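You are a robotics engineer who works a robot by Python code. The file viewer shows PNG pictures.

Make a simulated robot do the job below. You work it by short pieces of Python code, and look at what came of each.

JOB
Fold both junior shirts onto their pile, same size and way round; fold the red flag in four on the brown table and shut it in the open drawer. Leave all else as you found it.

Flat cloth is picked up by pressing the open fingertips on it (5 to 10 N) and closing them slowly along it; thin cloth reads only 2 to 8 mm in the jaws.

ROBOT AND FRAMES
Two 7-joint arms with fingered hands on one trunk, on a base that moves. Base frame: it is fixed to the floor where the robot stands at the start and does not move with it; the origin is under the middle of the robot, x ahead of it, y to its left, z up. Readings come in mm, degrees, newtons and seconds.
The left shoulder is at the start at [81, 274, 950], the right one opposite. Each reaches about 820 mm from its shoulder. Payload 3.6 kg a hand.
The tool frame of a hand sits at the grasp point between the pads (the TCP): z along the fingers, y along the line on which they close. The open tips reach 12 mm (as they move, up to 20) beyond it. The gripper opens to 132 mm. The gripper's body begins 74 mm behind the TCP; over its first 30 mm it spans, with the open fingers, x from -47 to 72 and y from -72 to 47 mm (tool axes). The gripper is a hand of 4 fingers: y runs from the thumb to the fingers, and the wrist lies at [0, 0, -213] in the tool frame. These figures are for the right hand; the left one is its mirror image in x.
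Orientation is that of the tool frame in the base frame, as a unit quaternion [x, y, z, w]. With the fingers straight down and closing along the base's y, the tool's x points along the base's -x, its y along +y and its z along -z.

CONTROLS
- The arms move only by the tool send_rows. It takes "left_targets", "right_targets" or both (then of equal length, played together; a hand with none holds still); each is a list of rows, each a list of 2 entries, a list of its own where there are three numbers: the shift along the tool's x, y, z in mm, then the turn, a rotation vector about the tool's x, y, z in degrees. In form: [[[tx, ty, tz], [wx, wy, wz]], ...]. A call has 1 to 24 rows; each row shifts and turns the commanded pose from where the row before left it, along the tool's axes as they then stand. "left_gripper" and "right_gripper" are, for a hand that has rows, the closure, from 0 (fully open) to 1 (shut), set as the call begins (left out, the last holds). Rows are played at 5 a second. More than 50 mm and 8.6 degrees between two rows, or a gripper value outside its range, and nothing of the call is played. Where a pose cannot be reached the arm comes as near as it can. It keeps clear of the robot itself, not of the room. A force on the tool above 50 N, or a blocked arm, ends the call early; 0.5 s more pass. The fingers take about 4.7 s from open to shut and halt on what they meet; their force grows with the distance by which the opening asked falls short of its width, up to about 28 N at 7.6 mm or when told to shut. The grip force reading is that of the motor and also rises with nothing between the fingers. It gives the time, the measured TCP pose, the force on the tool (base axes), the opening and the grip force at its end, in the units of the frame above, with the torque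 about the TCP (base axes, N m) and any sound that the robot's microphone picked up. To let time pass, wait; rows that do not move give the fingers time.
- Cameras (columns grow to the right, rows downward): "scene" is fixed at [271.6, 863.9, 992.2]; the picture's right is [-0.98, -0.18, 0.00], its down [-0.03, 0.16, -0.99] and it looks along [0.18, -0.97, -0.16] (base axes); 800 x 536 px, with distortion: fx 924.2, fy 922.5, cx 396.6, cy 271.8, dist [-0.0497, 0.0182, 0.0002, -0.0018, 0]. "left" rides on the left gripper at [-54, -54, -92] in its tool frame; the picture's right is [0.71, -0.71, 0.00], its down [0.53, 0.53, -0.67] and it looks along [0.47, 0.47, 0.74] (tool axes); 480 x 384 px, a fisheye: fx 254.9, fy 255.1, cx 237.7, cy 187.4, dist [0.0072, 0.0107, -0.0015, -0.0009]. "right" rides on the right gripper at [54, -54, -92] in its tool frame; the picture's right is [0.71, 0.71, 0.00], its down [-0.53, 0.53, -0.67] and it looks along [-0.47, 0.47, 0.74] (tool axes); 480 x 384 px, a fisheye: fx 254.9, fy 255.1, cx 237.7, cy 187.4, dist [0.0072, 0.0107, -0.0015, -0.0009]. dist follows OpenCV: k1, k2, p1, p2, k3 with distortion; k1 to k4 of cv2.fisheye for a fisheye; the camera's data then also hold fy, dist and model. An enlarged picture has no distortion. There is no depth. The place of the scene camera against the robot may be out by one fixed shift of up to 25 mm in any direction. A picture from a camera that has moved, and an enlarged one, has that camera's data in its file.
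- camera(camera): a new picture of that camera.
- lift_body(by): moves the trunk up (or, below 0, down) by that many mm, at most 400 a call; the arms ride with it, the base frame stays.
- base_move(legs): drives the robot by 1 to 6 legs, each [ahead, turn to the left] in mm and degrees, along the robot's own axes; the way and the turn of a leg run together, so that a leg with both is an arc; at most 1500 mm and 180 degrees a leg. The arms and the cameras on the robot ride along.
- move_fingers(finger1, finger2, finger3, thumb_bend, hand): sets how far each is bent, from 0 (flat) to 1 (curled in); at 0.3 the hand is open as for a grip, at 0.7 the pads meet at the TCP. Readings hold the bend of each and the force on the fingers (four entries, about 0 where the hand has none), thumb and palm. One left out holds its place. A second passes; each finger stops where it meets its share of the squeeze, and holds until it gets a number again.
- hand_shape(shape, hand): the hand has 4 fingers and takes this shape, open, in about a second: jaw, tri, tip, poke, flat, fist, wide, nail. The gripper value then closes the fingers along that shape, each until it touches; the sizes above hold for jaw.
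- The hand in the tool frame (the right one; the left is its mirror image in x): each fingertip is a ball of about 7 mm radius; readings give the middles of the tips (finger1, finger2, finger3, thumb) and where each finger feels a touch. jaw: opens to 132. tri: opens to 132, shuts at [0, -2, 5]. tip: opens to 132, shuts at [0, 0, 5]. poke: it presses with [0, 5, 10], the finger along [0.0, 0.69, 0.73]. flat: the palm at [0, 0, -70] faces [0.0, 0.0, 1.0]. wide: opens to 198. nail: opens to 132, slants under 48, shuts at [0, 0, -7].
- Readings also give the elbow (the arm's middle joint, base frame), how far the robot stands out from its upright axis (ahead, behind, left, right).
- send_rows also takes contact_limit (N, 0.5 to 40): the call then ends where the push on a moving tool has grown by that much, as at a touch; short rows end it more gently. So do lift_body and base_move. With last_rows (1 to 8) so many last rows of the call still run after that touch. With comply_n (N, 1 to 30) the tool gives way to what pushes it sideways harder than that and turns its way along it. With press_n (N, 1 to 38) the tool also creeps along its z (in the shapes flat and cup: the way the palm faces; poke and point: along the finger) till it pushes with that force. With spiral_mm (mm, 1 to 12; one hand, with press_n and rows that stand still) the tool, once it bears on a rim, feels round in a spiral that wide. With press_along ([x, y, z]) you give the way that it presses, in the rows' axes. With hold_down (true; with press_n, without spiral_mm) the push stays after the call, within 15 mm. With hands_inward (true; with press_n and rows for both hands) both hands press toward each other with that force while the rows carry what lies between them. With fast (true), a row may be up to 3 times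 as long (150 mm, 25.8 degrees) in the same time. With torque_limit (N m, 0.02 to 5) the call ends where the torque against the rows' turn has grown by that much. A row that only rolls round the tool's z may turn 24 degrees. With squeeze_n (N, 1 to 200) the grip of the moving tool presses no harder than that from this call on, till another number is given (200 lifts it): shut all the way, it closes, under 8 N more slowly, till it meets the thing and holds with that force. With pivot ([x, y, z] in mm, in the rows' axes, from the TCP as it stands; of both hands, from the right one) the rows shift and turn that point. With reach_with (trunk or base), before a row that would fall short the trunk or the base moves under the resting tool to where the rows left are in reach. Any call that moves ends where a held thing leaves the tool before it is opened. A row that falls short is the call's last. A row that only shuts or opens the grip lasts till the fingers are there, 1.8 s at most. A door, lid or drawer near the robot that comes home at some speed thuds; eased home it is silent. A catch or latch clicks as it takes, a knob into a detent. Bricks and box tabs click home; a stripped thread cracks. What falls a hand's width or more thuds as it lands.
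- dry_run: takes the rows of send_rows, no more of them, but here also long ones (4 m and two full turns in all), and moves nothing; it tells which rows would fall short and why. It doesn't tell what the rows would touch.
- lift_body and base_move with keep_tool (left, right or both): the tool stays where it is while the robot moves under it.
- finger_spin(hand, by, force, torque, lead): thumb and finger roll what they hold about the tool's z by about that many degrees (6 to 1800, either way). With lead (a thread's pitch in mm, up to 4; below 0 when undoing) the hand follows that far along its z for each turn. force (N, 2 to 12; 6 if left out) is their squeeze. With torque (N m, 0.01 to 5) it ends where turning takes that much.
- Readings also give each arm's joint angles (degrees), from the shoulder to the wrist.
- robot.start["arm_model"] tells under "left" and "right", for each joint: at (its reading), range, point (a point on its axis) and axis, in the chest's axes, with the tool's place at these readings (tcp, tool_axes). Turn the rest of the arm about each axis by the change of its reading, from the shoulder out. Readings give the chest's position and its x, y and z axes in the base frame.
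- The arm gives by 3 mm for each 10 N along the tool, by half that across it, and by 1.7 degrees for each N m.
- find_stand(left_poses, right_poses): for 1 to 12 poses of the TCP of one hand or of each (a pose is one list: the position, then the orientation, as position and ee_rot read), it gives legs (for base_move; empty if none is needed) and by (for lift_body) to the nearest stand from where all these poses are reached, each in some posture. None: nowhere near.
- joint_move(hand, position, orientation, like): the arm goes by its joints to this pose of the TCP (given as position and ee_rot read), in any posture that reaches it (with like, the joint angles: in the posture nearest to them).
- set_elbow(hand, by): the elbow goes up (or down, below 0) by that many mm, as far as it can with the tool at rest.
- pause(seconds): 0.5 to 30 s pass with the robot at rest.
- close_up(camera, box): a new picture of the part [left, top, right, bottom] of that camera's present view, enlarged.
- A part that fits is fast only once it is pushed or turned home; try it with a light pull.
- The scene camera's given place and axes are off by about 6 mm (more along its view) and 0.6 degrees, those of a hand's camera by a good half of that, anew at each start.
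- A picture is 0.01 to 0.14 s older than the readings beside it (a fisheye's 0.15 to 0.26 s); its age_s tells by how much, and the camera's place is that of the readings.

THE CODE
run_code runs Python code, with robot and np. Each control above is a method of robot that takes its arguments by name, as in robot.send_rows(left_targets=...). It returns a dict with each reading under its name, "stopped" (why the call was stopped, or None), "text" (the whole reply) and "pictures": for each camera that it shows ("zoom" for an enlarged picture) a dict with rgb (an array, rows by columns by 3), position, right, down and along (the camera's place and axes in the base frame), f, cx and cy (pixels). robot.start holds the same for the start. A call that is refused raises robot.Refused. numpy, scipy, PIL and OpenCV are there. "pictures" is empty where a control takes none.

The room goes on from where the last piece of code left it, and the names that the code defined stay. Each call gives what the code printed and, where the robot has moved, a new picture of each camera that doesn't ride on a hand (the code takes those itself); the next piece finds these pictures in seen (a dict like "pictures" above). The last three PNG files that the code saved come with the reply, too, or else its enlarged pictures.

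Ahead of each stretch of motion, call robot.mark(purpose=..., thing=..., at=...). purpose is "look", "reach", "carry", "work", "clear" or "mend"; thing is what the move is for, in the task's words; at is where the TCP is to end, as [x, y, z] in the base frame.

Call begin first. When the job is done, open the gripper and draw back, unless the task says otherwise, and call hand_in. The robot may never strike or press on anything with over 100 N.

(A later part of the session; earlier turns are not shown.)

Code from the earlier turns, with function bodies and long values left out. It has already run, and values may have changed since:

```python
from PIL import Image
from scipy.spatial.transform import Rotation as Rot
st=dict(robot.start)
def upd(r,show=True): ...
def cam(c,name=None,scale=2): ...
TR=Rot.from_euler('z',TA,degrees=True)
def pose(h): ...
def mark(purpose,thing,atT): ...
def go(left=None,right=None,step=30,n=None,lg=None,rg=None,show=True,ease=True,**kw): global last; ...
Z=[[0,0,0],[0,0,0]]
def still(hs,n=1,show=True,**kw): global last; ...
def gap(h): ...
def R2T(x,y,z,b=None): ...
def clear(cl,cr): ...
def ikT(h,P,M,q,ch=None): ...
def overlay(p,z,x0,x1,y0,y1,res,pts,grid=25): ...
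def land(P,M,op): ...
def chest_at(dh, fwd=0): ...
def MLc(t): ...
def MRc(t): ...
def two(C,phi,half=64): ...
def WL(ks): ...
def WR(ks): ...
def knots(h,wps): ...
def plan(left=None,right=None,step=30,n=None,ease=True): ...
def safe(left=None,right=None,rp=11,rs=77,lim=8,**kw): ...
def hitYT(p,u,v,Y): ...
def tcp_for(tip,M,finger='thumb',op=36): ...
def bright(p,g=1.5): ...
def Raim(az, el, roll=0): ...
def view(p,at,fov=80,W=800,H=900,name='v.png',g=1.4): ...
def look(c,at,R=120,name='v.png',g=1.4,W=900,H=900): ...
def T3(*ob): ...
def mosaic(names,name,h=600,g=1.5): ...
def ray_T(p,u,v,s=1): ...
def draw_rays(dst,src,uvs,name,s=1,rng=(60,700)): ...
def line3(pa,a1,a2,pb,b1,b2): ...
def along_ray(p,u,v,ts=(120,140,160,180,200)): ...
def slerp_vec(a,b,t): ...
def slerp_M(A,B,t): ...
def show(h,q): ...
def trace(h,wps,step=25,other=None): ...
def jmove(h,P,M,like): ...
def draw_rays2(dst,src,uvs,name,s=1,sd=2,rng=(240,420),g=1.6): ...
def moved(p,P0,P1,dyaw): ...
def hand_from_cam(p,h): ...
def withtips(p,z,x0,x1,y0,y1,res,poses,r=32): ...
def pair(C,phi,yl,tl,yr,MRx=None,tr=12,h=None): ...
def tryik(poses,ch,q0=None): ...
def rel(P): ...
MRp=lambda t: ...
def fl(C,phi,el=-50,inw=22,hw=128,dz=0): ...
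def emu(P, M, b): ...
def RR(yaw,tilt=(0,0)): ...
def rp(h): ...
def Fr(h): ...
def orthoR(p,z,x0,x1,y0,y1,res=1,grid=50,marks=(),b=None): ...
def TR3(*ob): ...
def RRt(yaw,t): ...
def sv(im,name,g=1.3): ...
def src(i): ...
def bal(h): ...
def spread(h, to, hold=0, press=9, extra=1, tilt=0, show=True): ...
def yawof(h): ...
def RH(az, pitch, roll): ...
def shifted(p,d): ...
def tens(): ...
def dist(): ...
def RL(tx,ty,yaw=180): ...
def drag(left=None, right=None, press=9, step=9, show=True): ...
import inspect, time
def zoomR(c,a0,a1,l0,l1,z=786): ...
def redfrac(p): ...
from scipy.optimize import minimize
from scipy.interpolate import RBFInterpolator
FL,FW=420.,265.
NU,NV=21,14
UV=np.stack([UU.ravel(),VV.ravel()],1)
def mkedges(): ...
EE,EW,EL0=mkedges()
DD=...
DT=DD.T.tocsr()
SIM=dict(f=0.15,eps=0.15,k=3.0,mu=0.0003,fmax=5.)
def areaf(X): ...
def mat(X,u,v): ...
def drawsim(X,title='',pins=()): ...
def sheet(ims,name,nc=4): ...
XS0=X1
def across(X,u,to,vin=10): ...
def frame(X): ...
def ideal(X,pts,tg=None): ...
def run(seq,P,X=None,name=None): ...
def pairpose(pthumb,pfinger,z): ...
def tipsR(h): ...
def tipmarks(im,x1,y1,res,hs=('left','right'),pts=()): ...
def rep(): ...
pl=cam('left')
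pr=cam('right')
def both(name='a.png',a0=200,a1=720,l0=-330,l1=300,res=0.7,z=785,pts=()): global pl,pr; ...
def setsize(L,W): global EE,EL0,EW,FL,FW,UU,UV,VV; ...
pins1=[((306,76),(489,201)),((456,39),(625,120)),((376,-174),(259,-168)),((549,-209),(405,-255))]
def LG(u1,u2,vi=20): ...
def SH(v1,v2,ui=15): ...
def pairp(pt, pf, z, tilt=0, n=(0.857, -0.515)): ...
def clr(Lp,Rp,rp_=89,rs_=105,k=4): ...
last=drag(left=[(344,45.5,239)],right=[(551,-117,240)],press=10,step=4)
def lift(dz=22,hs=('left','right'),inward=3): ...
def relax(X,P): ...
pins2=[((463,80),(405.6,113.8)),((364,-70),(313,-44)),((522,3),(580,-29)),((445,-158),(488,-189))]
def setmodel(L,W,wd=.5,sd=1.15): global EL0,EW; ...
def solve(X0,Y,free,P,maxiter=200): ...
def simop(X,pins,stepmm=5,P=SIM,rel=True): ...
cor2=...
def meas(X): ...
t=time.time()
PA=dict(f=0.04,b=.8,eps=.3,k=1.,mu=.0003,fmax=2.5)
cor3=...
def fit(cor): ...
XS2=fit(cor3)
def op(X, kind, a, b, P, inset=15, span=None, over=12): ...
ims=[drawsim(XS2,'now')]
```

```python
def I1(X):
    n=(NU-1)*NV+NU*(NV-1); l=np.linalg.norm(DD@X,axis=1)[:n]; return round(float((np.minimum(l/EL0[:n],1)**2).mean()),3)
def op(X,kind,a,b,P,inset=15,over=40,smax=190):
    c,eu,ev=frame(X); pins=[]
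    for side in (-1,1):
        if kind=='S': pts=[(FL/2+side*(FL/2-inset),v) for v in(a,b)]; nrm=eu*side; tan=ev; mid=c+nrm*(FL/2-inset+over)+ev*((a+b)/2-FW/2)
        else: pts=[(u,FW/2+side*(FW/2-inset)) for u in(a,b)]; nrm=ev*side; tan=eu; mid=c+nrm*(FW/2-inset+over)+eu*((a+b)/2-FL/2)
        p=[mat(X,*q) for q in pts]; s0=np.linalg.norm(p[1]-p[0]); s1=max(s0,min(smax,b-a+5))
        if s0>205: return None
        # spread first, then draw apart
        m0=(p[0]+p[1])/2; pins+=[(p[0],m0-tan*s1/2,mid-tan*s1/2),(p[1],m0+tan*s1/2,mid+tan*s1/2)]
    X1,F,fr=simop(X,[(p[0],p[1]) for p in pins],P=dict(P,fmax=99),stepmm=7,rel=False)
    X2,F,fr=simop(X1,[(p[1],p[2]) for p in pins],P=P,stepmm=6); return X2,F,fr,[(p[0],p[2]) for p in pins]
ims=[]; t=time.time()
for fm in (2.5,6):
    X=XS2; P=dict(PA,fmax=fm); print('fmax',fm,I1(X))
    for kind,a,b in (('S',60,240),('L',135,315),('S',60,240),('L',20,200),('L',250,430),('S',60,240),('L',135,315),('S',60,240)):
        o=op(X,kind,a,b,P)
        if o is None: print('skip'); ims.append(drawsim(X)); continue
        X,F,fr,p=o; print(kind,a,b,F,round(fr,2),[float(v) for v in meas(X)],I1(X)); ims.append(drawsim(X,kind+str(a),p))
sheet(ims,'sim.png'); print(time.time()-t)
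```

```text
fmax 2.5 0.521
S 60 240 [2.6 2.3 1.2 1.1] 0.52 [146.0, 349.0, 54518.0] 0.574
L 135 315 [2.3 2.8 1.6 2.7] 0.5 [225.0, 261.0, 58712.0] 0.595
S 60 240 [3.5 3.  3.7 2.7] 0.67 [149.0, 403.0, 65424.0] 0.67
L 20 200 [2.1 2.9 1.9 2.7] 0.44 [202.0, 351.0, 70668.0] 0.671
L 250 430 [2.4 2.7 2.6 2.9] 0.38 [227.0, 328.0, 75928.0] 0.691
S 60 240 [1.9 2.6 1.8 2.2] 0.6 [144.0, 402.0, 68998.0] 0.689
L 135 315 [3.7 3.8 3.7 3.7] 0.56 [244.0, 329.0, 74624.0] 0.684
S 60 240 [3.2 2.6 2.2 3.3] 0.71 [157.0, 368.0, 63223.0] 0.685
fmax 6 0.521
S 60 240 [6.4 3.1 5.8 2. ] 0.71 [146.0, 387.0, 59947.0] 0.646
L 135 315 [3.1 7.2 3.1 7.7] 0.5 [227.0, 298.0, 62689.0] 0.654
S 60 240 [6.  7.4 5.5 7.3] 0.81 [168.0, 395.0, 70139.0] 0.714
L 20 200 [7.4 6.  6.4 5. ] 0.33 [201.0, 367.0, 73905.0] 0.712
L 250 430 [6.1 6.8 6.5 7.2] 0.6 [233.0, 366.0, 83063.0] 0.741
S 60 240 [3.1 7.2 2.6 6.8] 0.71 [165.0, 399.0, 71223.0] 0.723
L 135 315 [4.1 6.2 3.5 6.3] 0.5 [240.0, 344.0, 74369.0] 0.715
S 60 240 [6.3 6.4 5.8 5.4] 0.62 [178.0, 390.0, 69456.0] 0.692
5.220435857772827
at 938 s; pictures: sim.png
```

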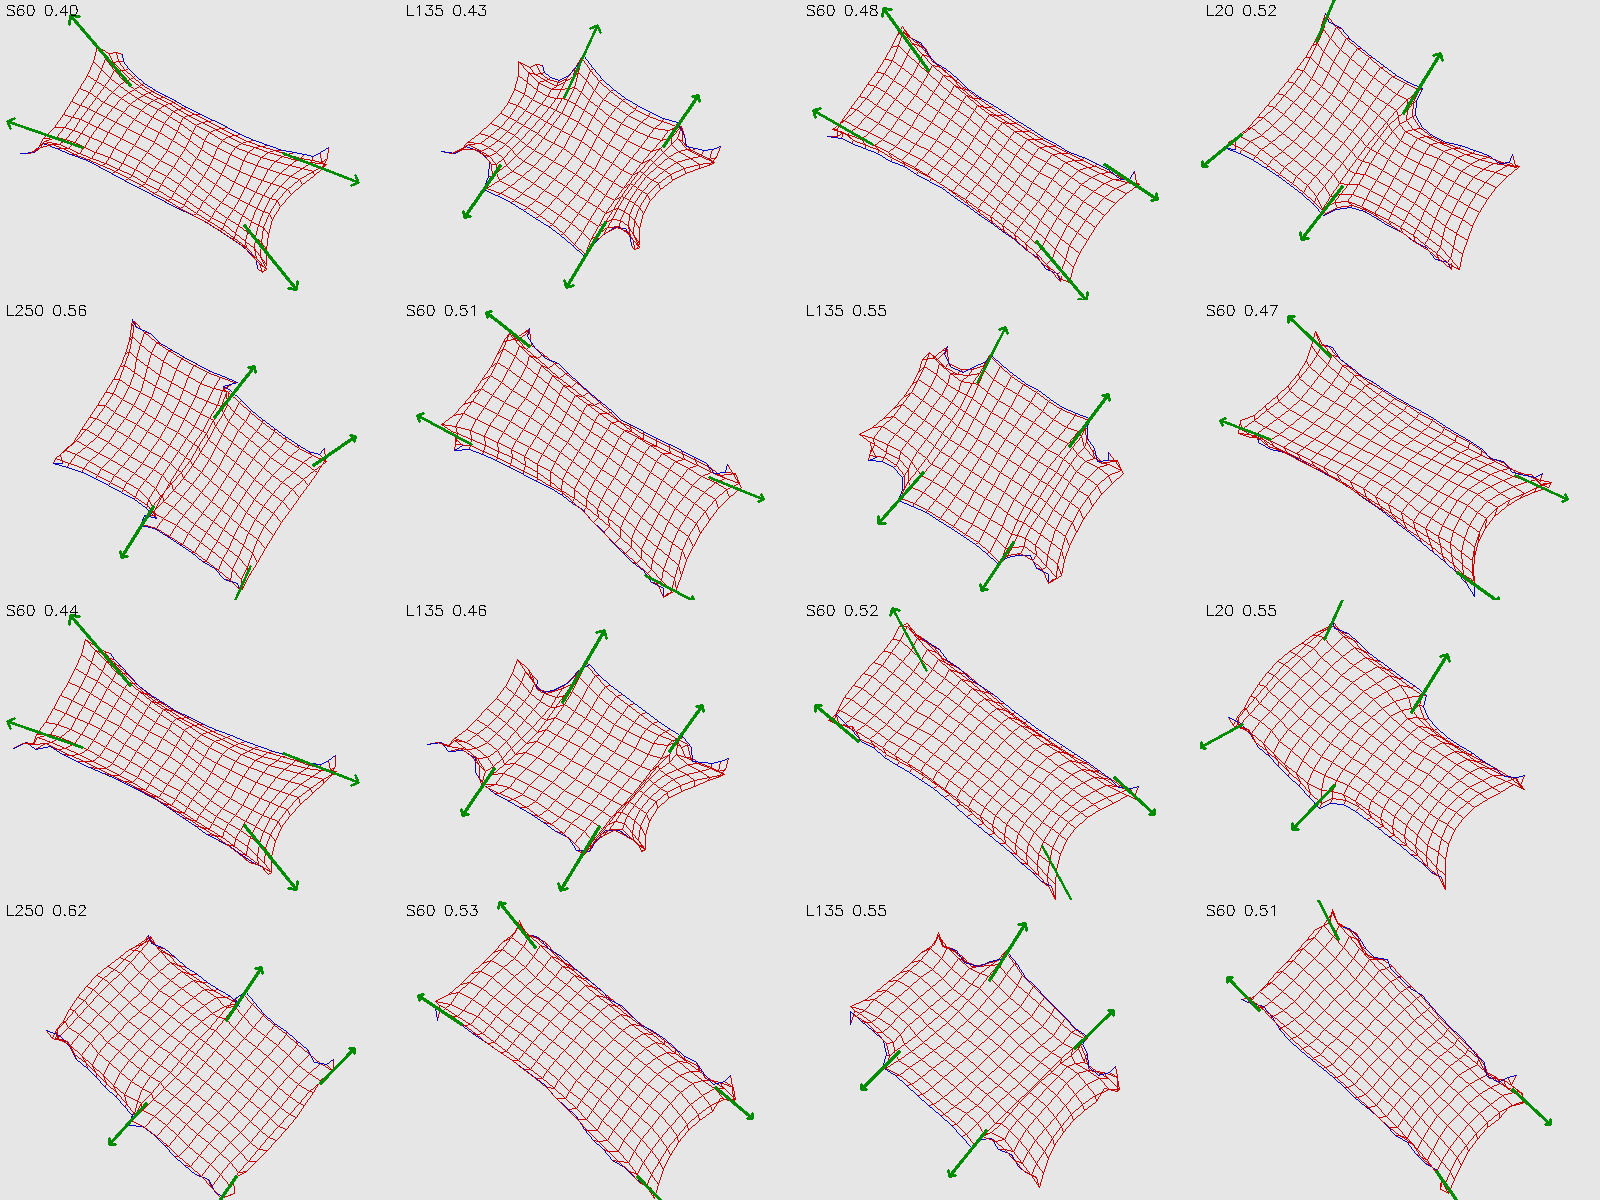

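```python
def rms(X):
    A=X-X.mean(0); B=UV-UV.mean(0); B=np.stack([B[:,1],-B[:,0]],1); U,S,Vt=np.linalg.svd(B.T@A); R_=U@Vt
    return round(float(np.sqrt((((B@R_)-A)**2).sum(1).mean())),1)
P=dict(PA,fmax=3.0); t=time.time()
menu=[('S',15,285),('S',60,240),('S',15,190),('S',110,285),('L',135,315),('L',15,195),('L',255,435),('L',15,225),('L',225,435),('L',60,240),('L',210,390)]
beam=[(rms(XS2),[],XS2)]; hist=[]
for depth in range(4):
    nb=[]
    for s,seq,X in beam:
        for o in menu:
            if seq and o==seq[-1]: continue
            r=op(X,*o,P)
            if r is not None: nb.append((rms(r[0])-60*I1(r[0]),seq+[o],r[0]))
    nb.sort(key=lambda x:x[0]); beam=nb[:3]; hist.append(beam)
    for s,seq,X in beam: print(depth,rms(X),I1(X),round(areaf(X),2),seq)
    if time.time()-t>100: break
sheet([drawsim(b[2],str(d)) for d,B_ in enumerate(hist) for b in B_],'sim.png',3); print(time.time()-t)
```

```text
0 42.2 0.597 0.38 [('S', 15, 285)]
0 42.8 0.588 0.4 [('S', 60, 240)]
0 45.3 0.595 0.44 [('S', 110, 285)]
1 38.5 0.62 0.43 [('S', 60, 240), ('S', 15, 285)]
1 41.6 0.645 0.44 [('S', 110, 285), ('S', 15, 190)]
1 41.8 0.642 0.46 [('S', 15, 285), ('L', 15, 195)]
2 37.6 0.667 0.49 [('S', 15, 285), ('L', 15, 195), ('S', 60, 240)]
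2 37.1 0.652 0.5 [('S', 110, 285), ('S', 15, 190), ('S', 110, 285)]
2 38.5 0.665 0.51 [('S', 15, 285), ('L', 15, 195), ('L', 225, 435)]
3 34.7 0.683 0.51 [('S', 15, 285), ('L', 15, 195), ('L', 225, 435), ('S', 60, 240)]
3 35.5 0.68 0.55 [('S', 15, 285), ('L', 15, 195), ('S', 60, 240), ('L', 255, 435)]
3 37.0 0.671 0.5 [('S', 15, 285), ('L', 15, 195), ('S', 60, 240), ('L', 15, 195)]
28.206137657165527
at 938 s; pictures: sim.png
```

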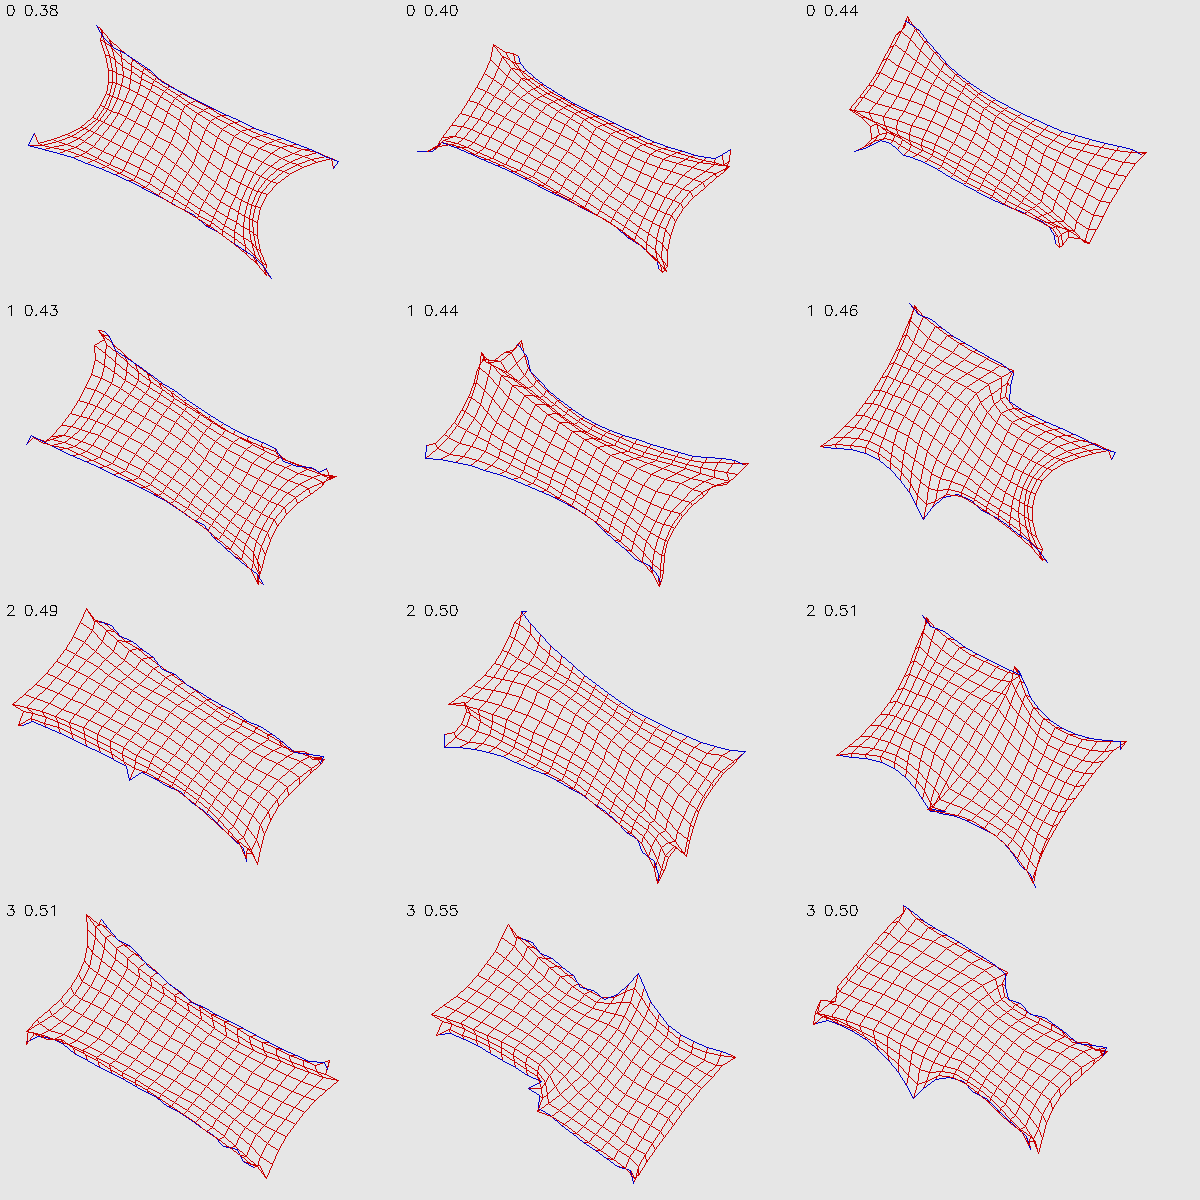

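```python
def zo(c,a,l,r=55,res=0.25,z=786,grid=20,pts=()):
    p=zoomR(c,a-r,a+r,l-r,l+r,z); return tipmarks(orthoR(p,z,a-r,a+r,l-r,l+r,res=res,grid=grid),a+r,l+r,res,pts=pts)
sv(np.vstack([np.hstack([zo('left',565,55),zo('right',470,-185)]),np.hstack([zo('left',455,140),zo('right',345,-110)])]),'a.png',1.15)
```

```text
at 938 s; pictures: a.png
```

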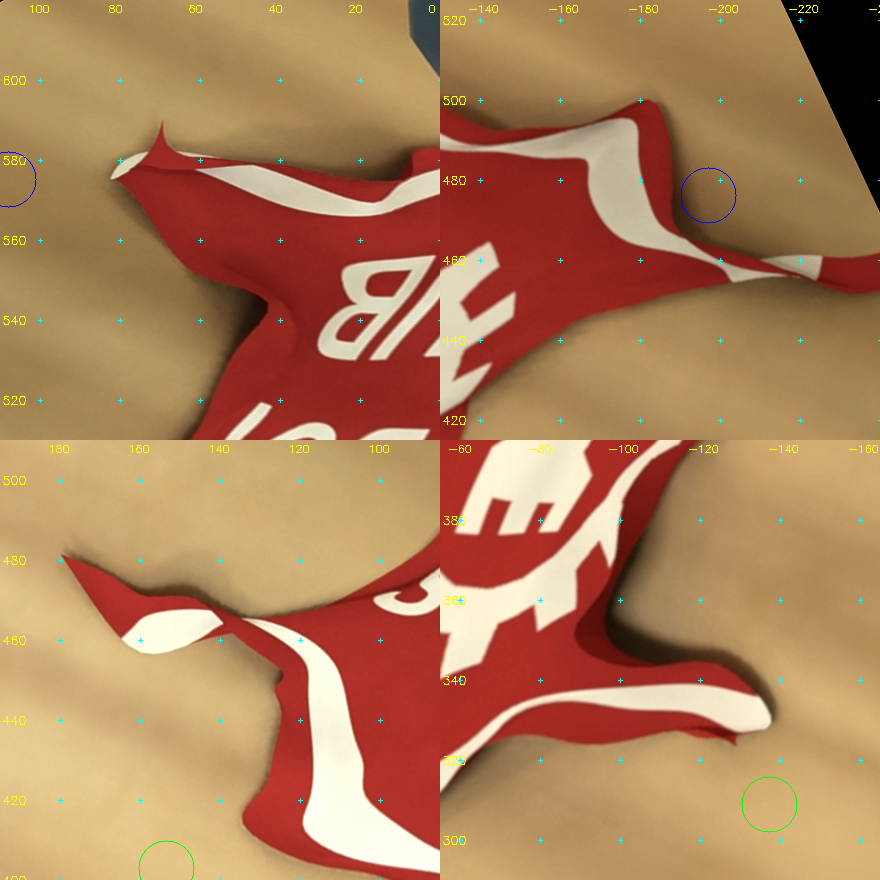

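```python
mark('mend','red flag',R2T(517,110,800))
upd(robot.move_fingers(finger2=0.33,thumb_bend=0.33,hand='left'),False); upd(robot.move_fingers(finger2=0.24,thumb_bend=0.24,hand='right'),False)
Lp=pairp((571,64),(463,156),830); Rp=pairp((457,-230),(335,-124),830)
safe(left=[Lp],right=[Rp],rp=80,rs=105,step=22); rep()
sv(np.vstack([np.hstack([zo('left',565,55),zo('right',462,-220)]),np.hstack([zo('left',455,140),zo('right',345,-110)])]),'a.png',1.15)
```

```text
n 5 hands (85.7, 'sideA', 'sideB', 0) arms (223.4, 'fore', 'wrist', 4) ik err 0.0 q end {'left': [83, 34, -77, 78, -93, 83, 21], 'right': [80, 54, -81, 116, -95, 78, 120]}
[4 rows] every row is in reach
t=942.1 stop=None baseT=[-192.8  647.9   23.6] chestz=1096.5
 left: T=[237.3 955.5 830.1] z_ax=[-0.  0. -1.] y_ax=[-0.96  0.29  0.01] F=[-0.5  0.1  0.3] open=111.1 ff=0.0 q=[82, 33, -77, 78, -94, 83, 20]
 right: T=[241.1 644.  829.8] z_ax=[-0. -0. -1.] y_ax=[-0.95  0.3   0.  ] F=[-0.4 -0.7 -0.3] open=116.9 ff=0.0 q=[80, 54, -82, 116, -95, 78, 120]
  >> stops so far: 2, the hardest at 73 N
None d 311.5 tens (-0.1, -0.7)
  left [517.4 109.7 830.1] yaw 139.3 F [-0.4  0.3  0.3] tq [-0.04 -0.05  0.02] [0.0, 0.0, 0.0, 0.0, 0.0, 0.0] [0.0, 0.33, 0.0, 0.32] [[585.1, 188.1, 846.9], [466.1, 154.1, 825.7], [449.5, 30.4, 848.2], [569.4, 66.0, 825.3]]
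  right [ 396.1 -177.2  829.8] yaw 138.9 F [-0.6 -0.5 -0.3] tq [ 0.05 -0.08  0.  ] [0.0, 0.1, 0.0, 0.1, 0.0, 0.1] [0.0, 0.18, 0.0, 0.28] [[328.0, -255.5, 847.6], [333.6, -122.9, 829.2], [464.9, -98.2, 847.4], [455.5, -229.0, 826.6]]
at 942 s; pictures: scene, a.png
```

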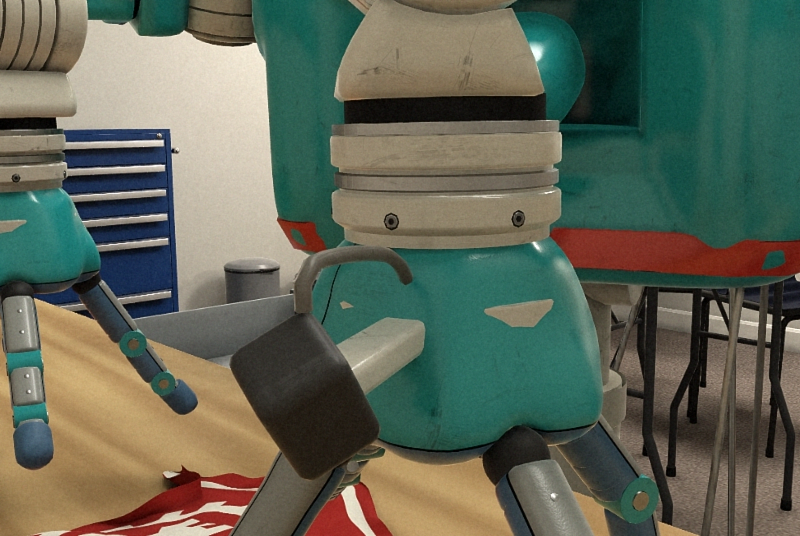

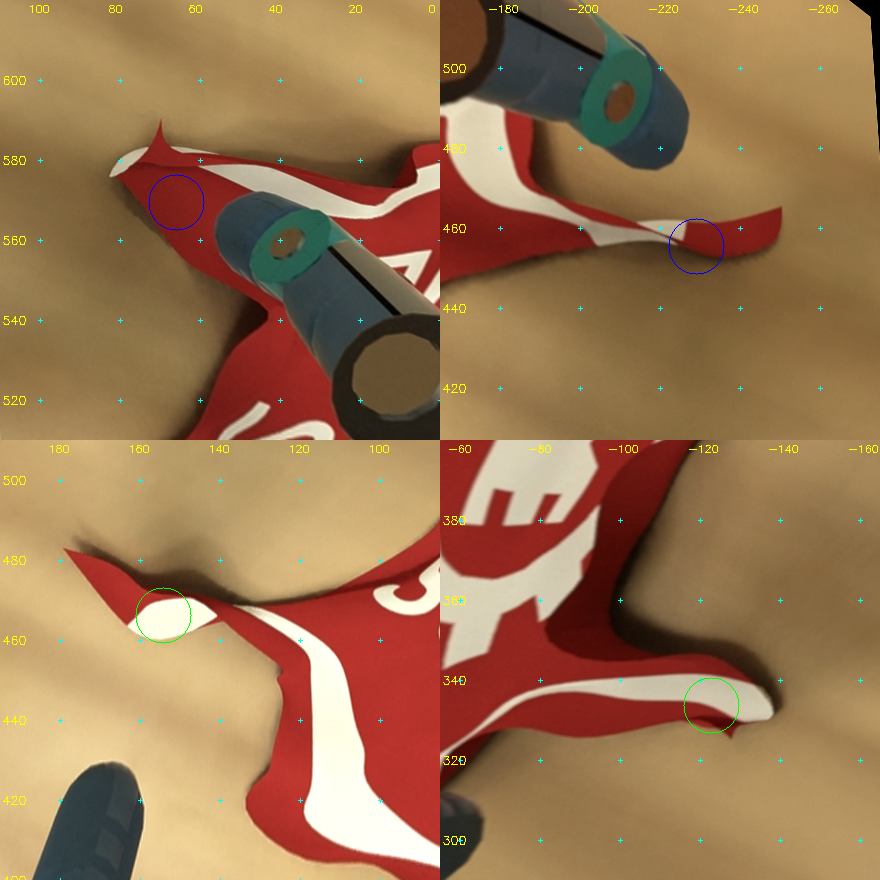

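```python
TZ={'left':788.0,'right':789.8}
def pinpose(h,pt,pf,dz=0,lean=0):
    T=np.array(st[h+'_fingertips']); a,b=T[3],T[1]; t=np.array(pt,float); f=np.array(pf,float); d=f-t; c=(t+f)/2
    M=RR(np.degrees(np.arctan2(d[1],d[0]))); e=b-a
    M=M@Rot.from_euler('y',lean,degrees=True).as_matrix()@Rot.from_euler('x',-np.arctan2(e[2],e[1])).as_matrix()
    return (R2T(c[0],c[1],TZ[h]+dz)-M@((a+b)/2),M)
Lp=pinpose('left',(572,66),(467.5,156),6); Rp=pinpose('right',(457,-232),(335.5,-124.5),6)
go(left=[Lp],right=[Rp],step=10,show=False); still(('left','right'),6,press_n=12,show=False); rep()
sv(np.vstack([np.hstack([zo('left',565,55),zo('right',462,-220)]),np.hstack([zo('left',455,140),zo('right',345,-110)])]),'a.png',1.15)
```

```text
None d 313.9 tens (-0.1, -1.3)
  left [520.5 109.9 792.5] yaw 139.4 F [-0.6  0.2 12.4] tq [ 0.02 -0.    0.04] [0.1, 0.1, 0.1, 0.0, 0.1, 0.0] [0.0, 0.33, 0.0, 0.32] [[587.9, 188.6, 809.1], [468.1, 155.0, 787.8], [452.6, 30.7, 810.8], [572.7, 66.3, 788.7]]
  right [ 398.8 -179.4  788.6] yaw 138.3 F [-0.2 -1.5 11.6] tq [-0.41 -0.59  0.  ] [0.0, 0.0, 0.1, 0.1, 0.8, 0.1] [0.0, 0.13, 0.0, 0.25] [[329.3, -256.6, 805.8], [332.1, -120.3, 789.8], [467.9, -100.9, 806.7], [457.7, -231.9, 788.2]]
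at 946 s; pictures: scene, a.png
```

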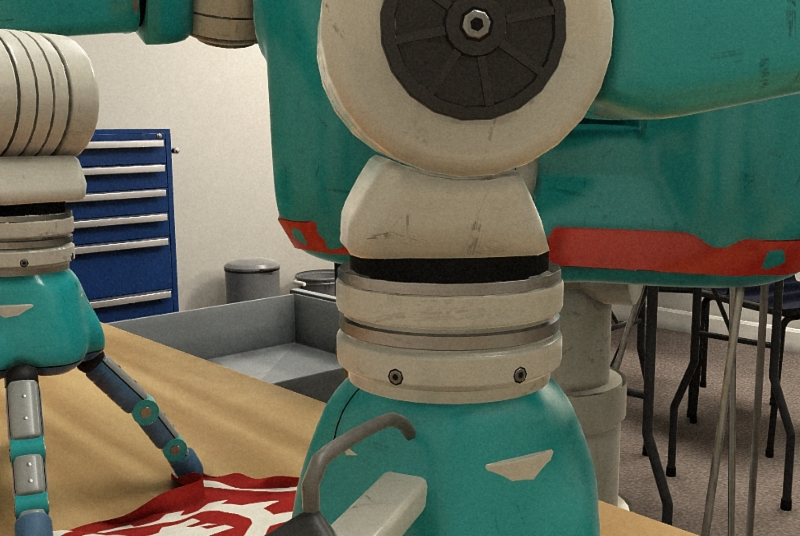

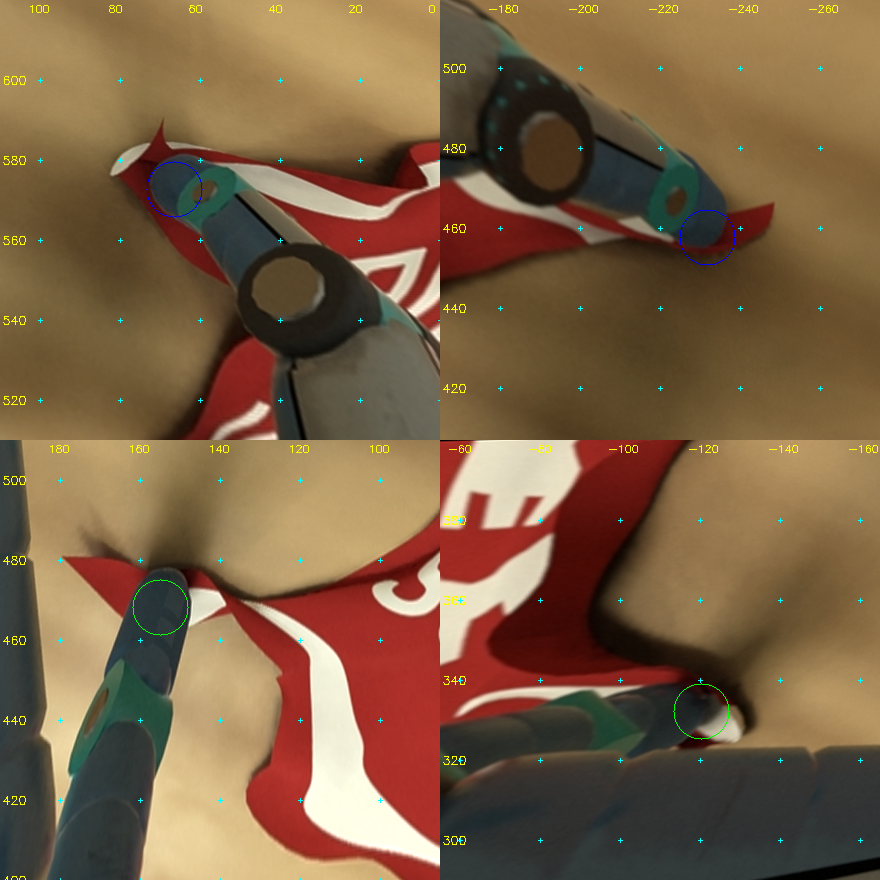

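```python
print(bal('left'),bal('right'))
def tx(h):
    P,M=pose(h); return float((np.array(st[h+'_ft_torque'])@TR.as_matrix()@M)[0])
def level(press,n=3,hs=('left','right'),gain=2.0):
    global last
    last=upd(robot.send_rows(**{h+'_targets':[[[0,0,0],[float(np.clip(gain*tx(h),-2,2)),0,0]]]+[Z]*(n-1) for h in hs},press_n=press),False)
    return last
level(12); print(bal('left'),bal('right'))
upd(robot.move_fingers(finger2=0.26,thumb_bend=0.26,hand='left'),False); print(bal('left'),gap('left'))
level(12); print(bal('left'),bal('right'),gap('left'),gap('right'))
```

```text
{'N': np.float64(12.4), 'finger': np.float64(6.3), 'thumb': np.float64(6.1), 't': [-0.01, -0.02, -0.04]} {'N': np.float64(11.6), 'finger': np.float64(1.6), 'thumb': np.float64(10.0), 't': [0.71, -0.08, 0.0]}
{'N': np.float64(11.3), 'finger': np.float64(5.8), 'thumb': np.float64(5.5), 't': [-0.02, -0.03, -0.04]} {'N': np.float64(12.0), 'finger': np.float64(9.7), 'thumb': np.float64(2.3), 't': [-0.6, -0.13, 0.02]}
{'N': np.float64(10.0), 'finger': np.float64(7.8), 'thumb': np.float64(2.2), 't': [-0.41, 0.0, 0.01]} 144.9
{'N': np.float64(11.5), 'finger': np.float64(6.7), 'thumb': np.float64(4.8), 't': [-0.14, -0.04, -0.0]} {'N': np.float64(15.7), 'finger': np.float64(10.8), 'thumb': np.float64(4.9), 't': [-0.46, -0.14, 0.05]} 145.5 155.2
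at 950 s; pictures: scene
```

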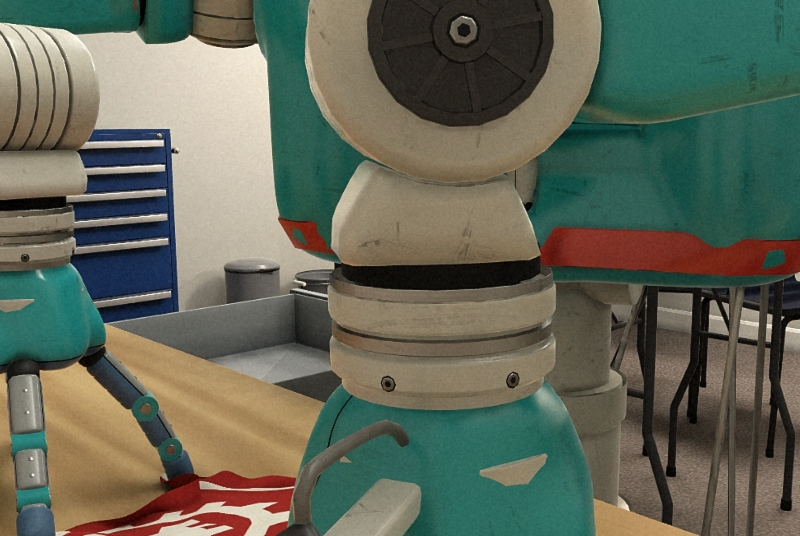

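```python
def sb(h): b=bal(h); return '%s N%.1f f%.1f t%.1f gap %.0f bend %s'%(h,b['N'],b['finger'],b['thumb'],gap(h),st[h+'_bend'])
level(12,2,gain=0.9); print(sb('left'),'|',sb('right'))
for bl,br in((0.19,0.17),(0.12,0.11)):
    upd(robot.move_fingers(finger2=bl,thumb_bend=bl,hand='left'),False); upd(robot.move_fingers(finger2=br,thumb_bend=br,hand='right'),False); print(' after',sb('left'),'|',sb('right'))
    level(12,3,gain=0.8); print(sb('left'),'|',sb('right'))
rep(); both(a0=230,a1=680,l0=-300,l1=230,res=0.58)
```

```text
left N11.1 f6.3 t4.8 gap 146 bend [0.0, 0.33, 0.0, 0.31] | right N10.6 f9.3 t1.3 gap 160 bend [0.0, 0.24, 0.0, 0.25]
 after left N4.7 f0.1 t4.6 gap 167 bend [0.0, 0.2, 0.0, 0.24] | right N3.1 f3.3 t-0.2 gap 176 bend [0.0, 0.13, 0.0, 0.05]
left N8.6 f2.8 t5.8 gap 175 bend [0.0, 0.15, 0.0, 0.07] | right N8.2 f5.4 t2.8 gap 179 bend [0.0, 0.12, 0.0, 0.1]
 after left N4.4 f0.7 t3.7 gap 183 bend [0.0, 0.12, 0.0, 0.08] | right N5.5 f4.5 t1.0 gap 184 bend [0.0, 0.1, 0.0, 0.06]
left N9.7 f4.1 t5.6 gap 186 bend [0.0, 0.09, 0.0, 0.09] | right N13.5 f9.6 t3.9 gap 183 bend [0.0, 0.12, 0.0, 0.09]
None d 313.6 tens (-0.4, -1.5)
  left [520.2 110.1 780.1] yaw 139.5 F [-0.4  0.7  9.7] tq [-0.07 -0.13  0.05] [0.1, 0.1, 0.1, 0.1, 0.2, 0.1] [0.0, 0.09, 0.0, 0.09] [[587.4, 188.8, 796.9], [449.3, 171.0, 787.0], [452.6, 30.6, 798.2], [590.3, 49.6, 787.8]]
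  right [ 396.8 -178.2  782.5] yaw 138.5 F [-0.7 -1.2 13.5] tq [0.44 0.3  0.02] [0.1, 0.8, 0.0, 0.0, 0.9, 0.0] [0.0, 0.12, 0.0, 0.09] [[328.2, -256.1, 800.0], [328.4, -117.6, 789.8], [466.0, -99.7, 800.4], [465.4, -239.3, 787.9]]
at 958 s; pictures: scene, a.png
```

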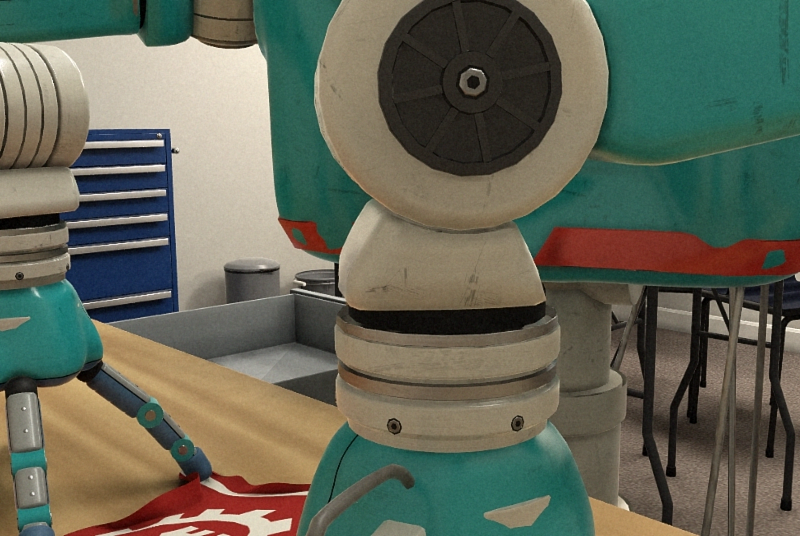

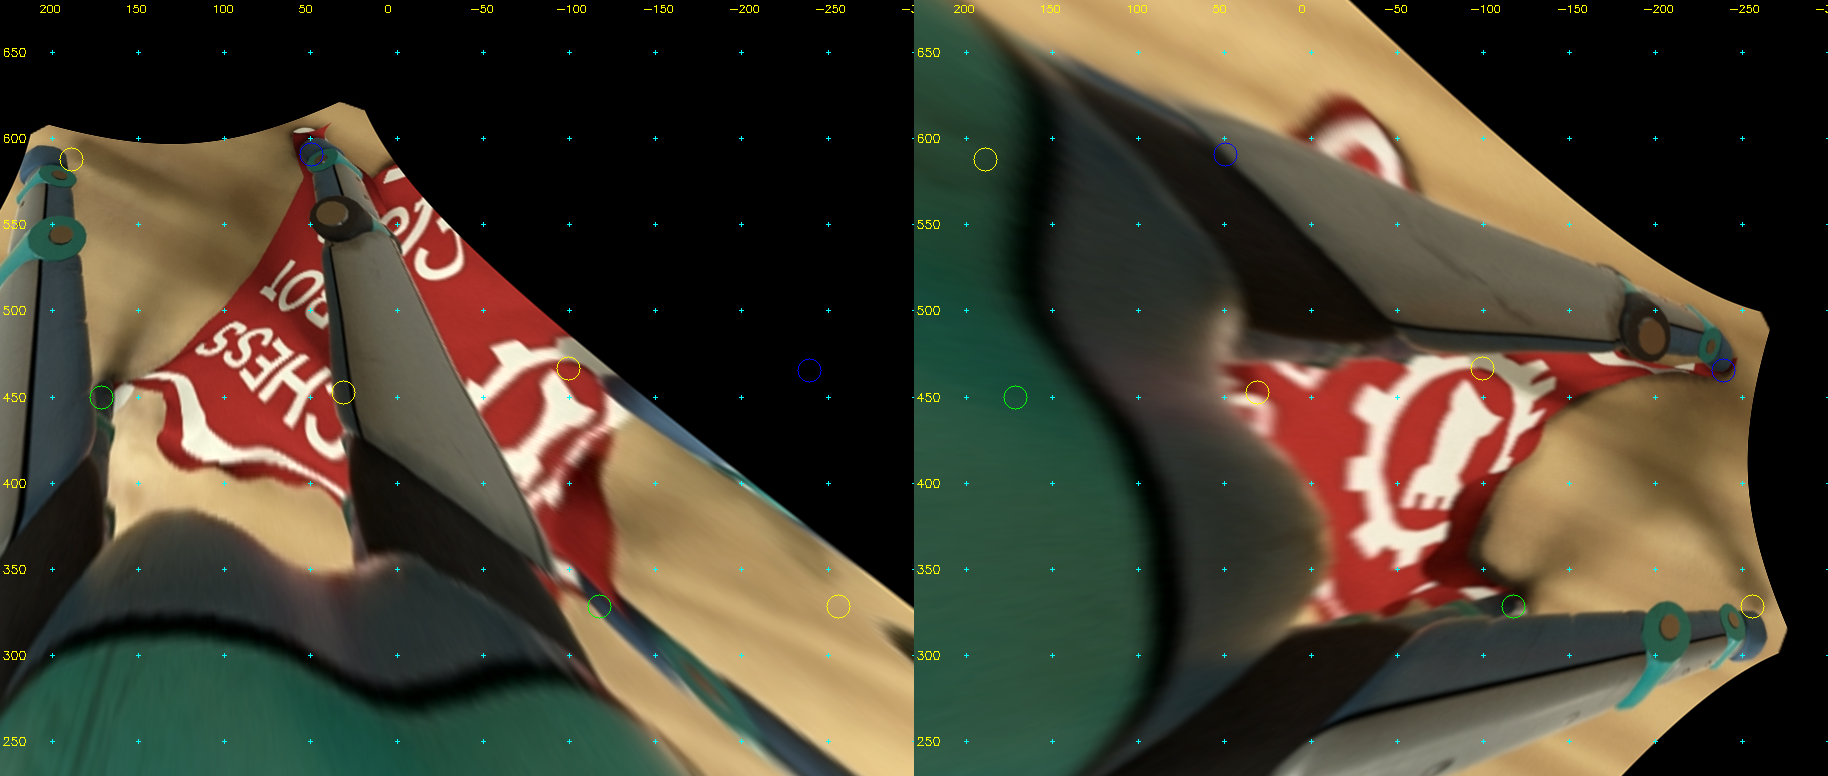

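```python
level(11,2,gain=0.6)
last=drag(left=[(535,128,146),(550,150,149)],right=[(365,-188,146),(338,-203,149)],press=11,step=3.5); print(sb('left'),'|',sb('right'))
both('a.png',a0=230,a1=680,l0=-300,l1=230,res=0.58); pA,pB,sA=pl,pr,cam('scene')
r=upd(robot.pause(seconds=8),False); print(tens(),Fr('left'),Fr('right'))
both('b.png',a0=230,a1=680,l0=-300,l1=230,res=0.58); sB=cam('scene')
Image.fromarray(np.hstack([np.clip(abs(pl['rgb'].astype(int)-pA['rgb'])*3,0,255).astype(np.uint8),np.clip(abs(pr['rgb'].astype(int)-pB['rgb'])*3,0,255).astype(np.uint8)])).save('d.png')
```

```text
n 3 hands (136.6, 'sideA', 'sideB', 0) arms (250.9, 'fore', 'wrist', 0) ik err 0.0 q end {'left': [78, 32, -78, 67, -96, 78, 19], 'right': [73, 58, -86, 127, -106, 74, 116]}
stopped in row 17 (right hand): the held thing left the tool; the commanded pose is now the measured one [544.5 137.7 779.9] [ 349.1 -197.   781.2] d 387.5 [-0.2  0.5  4. ] [-0.9 -1.   6.4] tension (-0.3, -1.3) [0.1, 0.1, 0.1, 0.0, 0.1, 0.0] [0.1, 2.8, 0.0, 0.0, 4.3, 0.0]
left N4.0 f1.6 t2.4 gap 187 bend [0.0, 0.08, 0.0, 0.11] | right N6.4 f2.0 t4.4 gap 183 bend [0.0, 0.09, 0.0, 0.09]
(-0.2, -1.1) [-0.1  0.3  4.5] [-0.7 -0.8  7.5]
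at 975 s; pictures: scene, a.png, b.png, d.png
```

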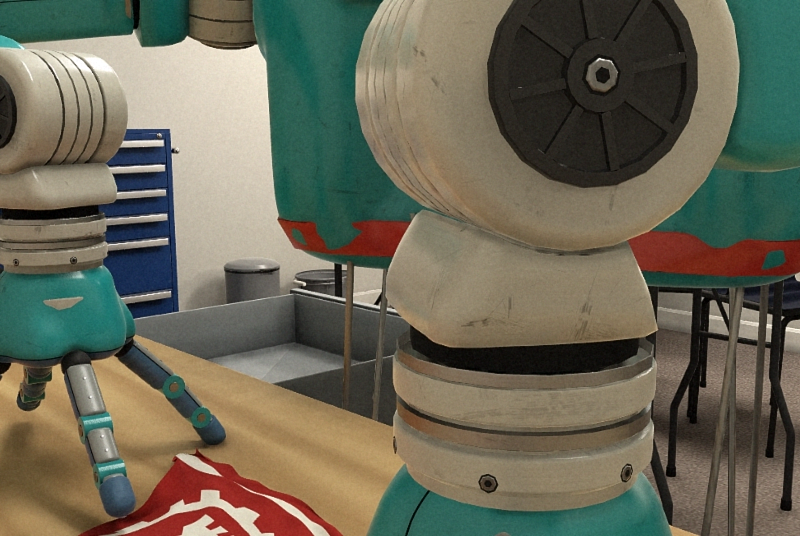

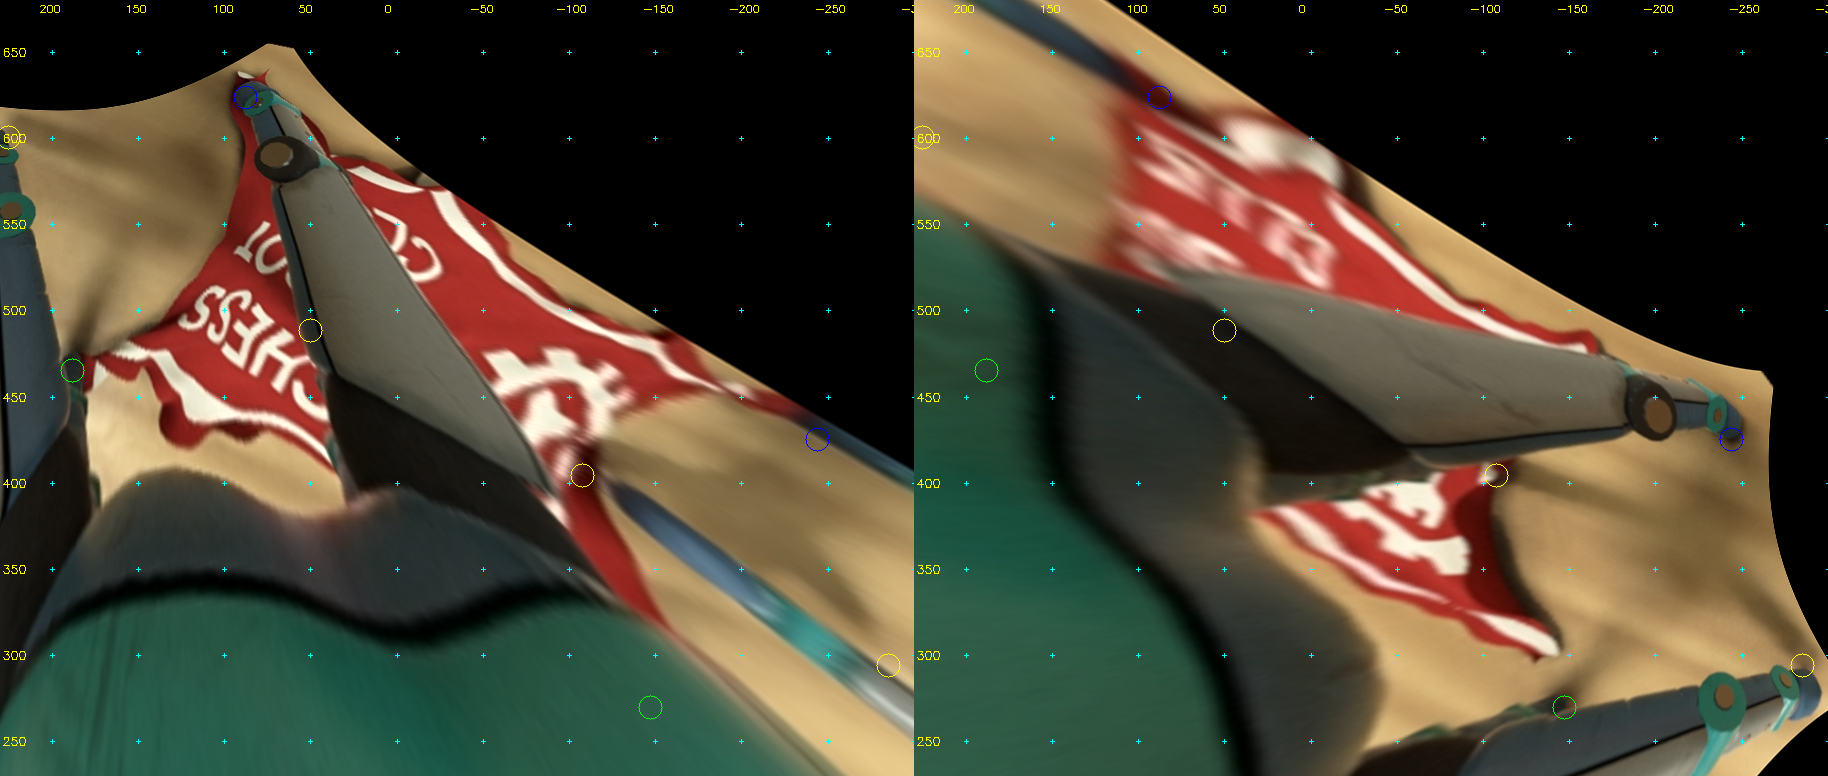

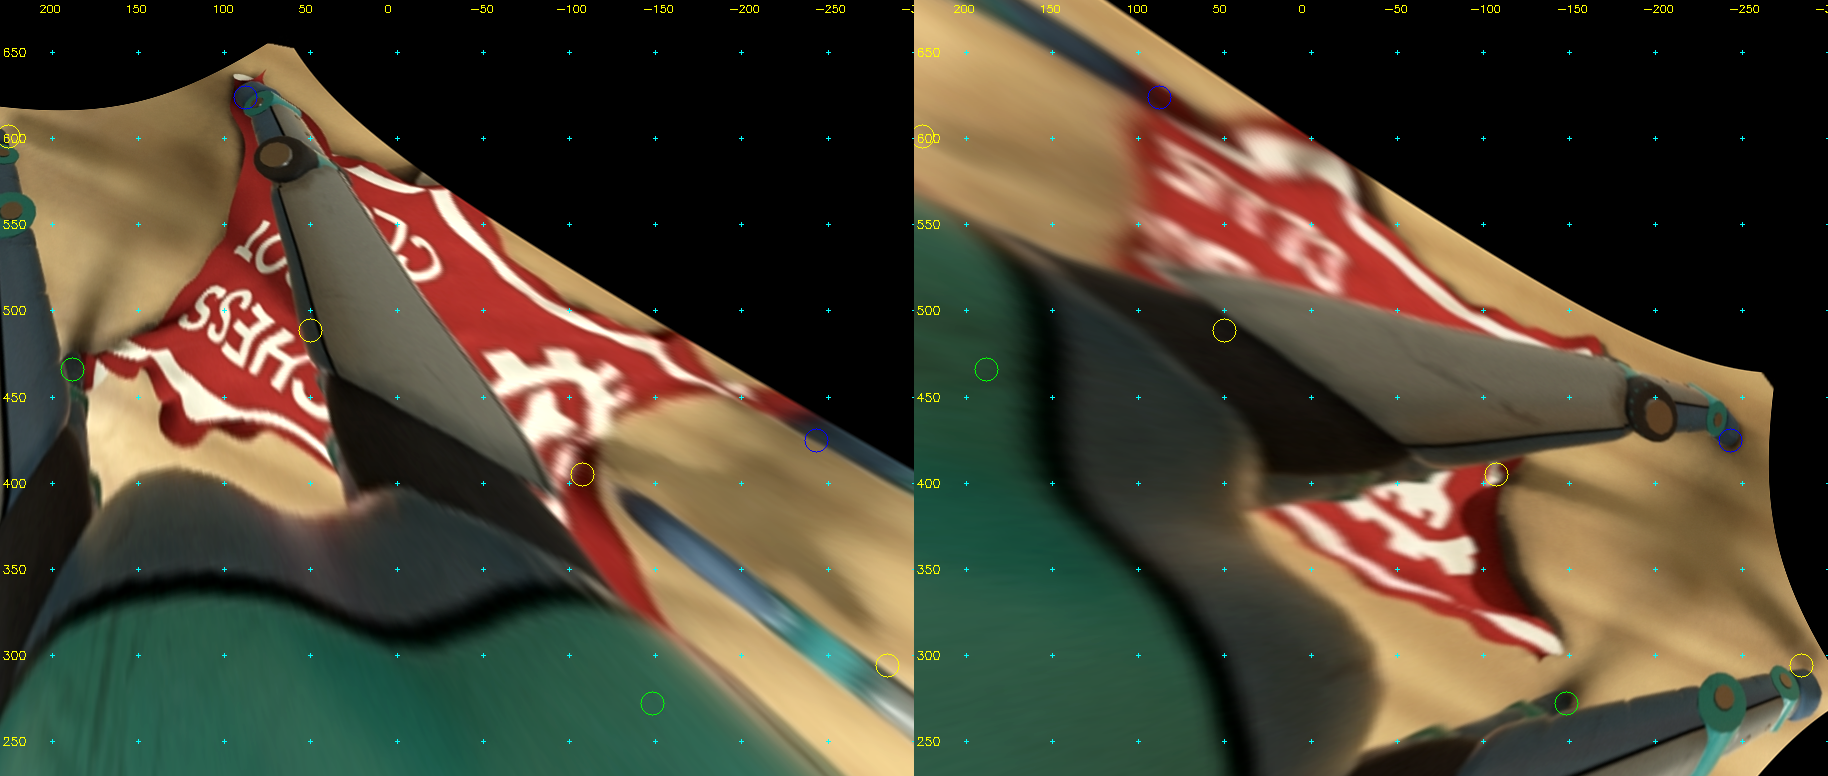

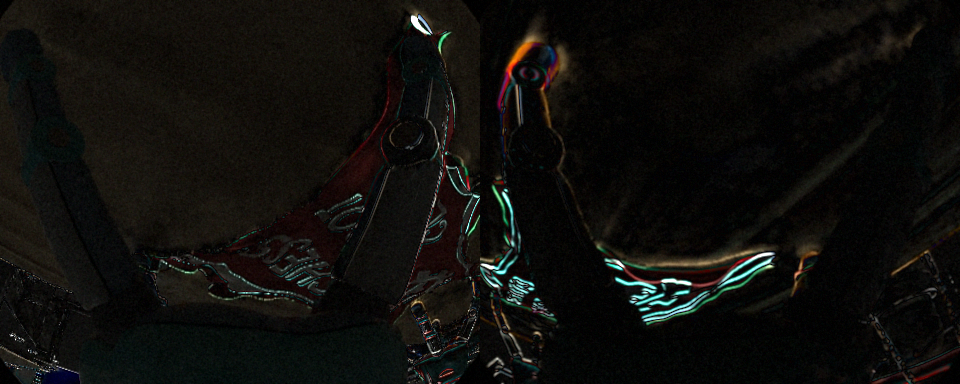

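```python
mark('mend','red flag',R2T(385,-160,930))
P,M=pose('right'); go(right=[(P+[0,0,20],M),(R2T(375,-170,950),RR(155))],step=25,show=False); print(last['stopped'])
both('a.png',a0=230,a1=680,l0=-300,l1=230,res=0.58)
p1=[((468,155),(449,171)),((572,66),(590,50)),((334,-122),(328,-118)),((457,-232),(465,-239))]
p2=[((449,171),(465,188)),((590,50),(623,88)),((328,-118),(285,-145)),((465,-239),(430,-243))]
X,F,_=simop(XS2,p1,P=dict(PA,fmax=99),rel=False); X,F,_=simop(X,p2,P=dict(PA,fmax=99)); print(F,meas(X)); sheet([drawsim(XS2),drawsim(X,'',p2)],'sim.png',2)
```

```text
stopped in row 3 (right hand): the held thing left the tool; the commanded pose is now the measured one
[0.5 0.7 0.8 0.3] (np.float64(164.0), np.float64(247.0), 46937)
at 977 s; pictures: scene, a.png, sim.png
```

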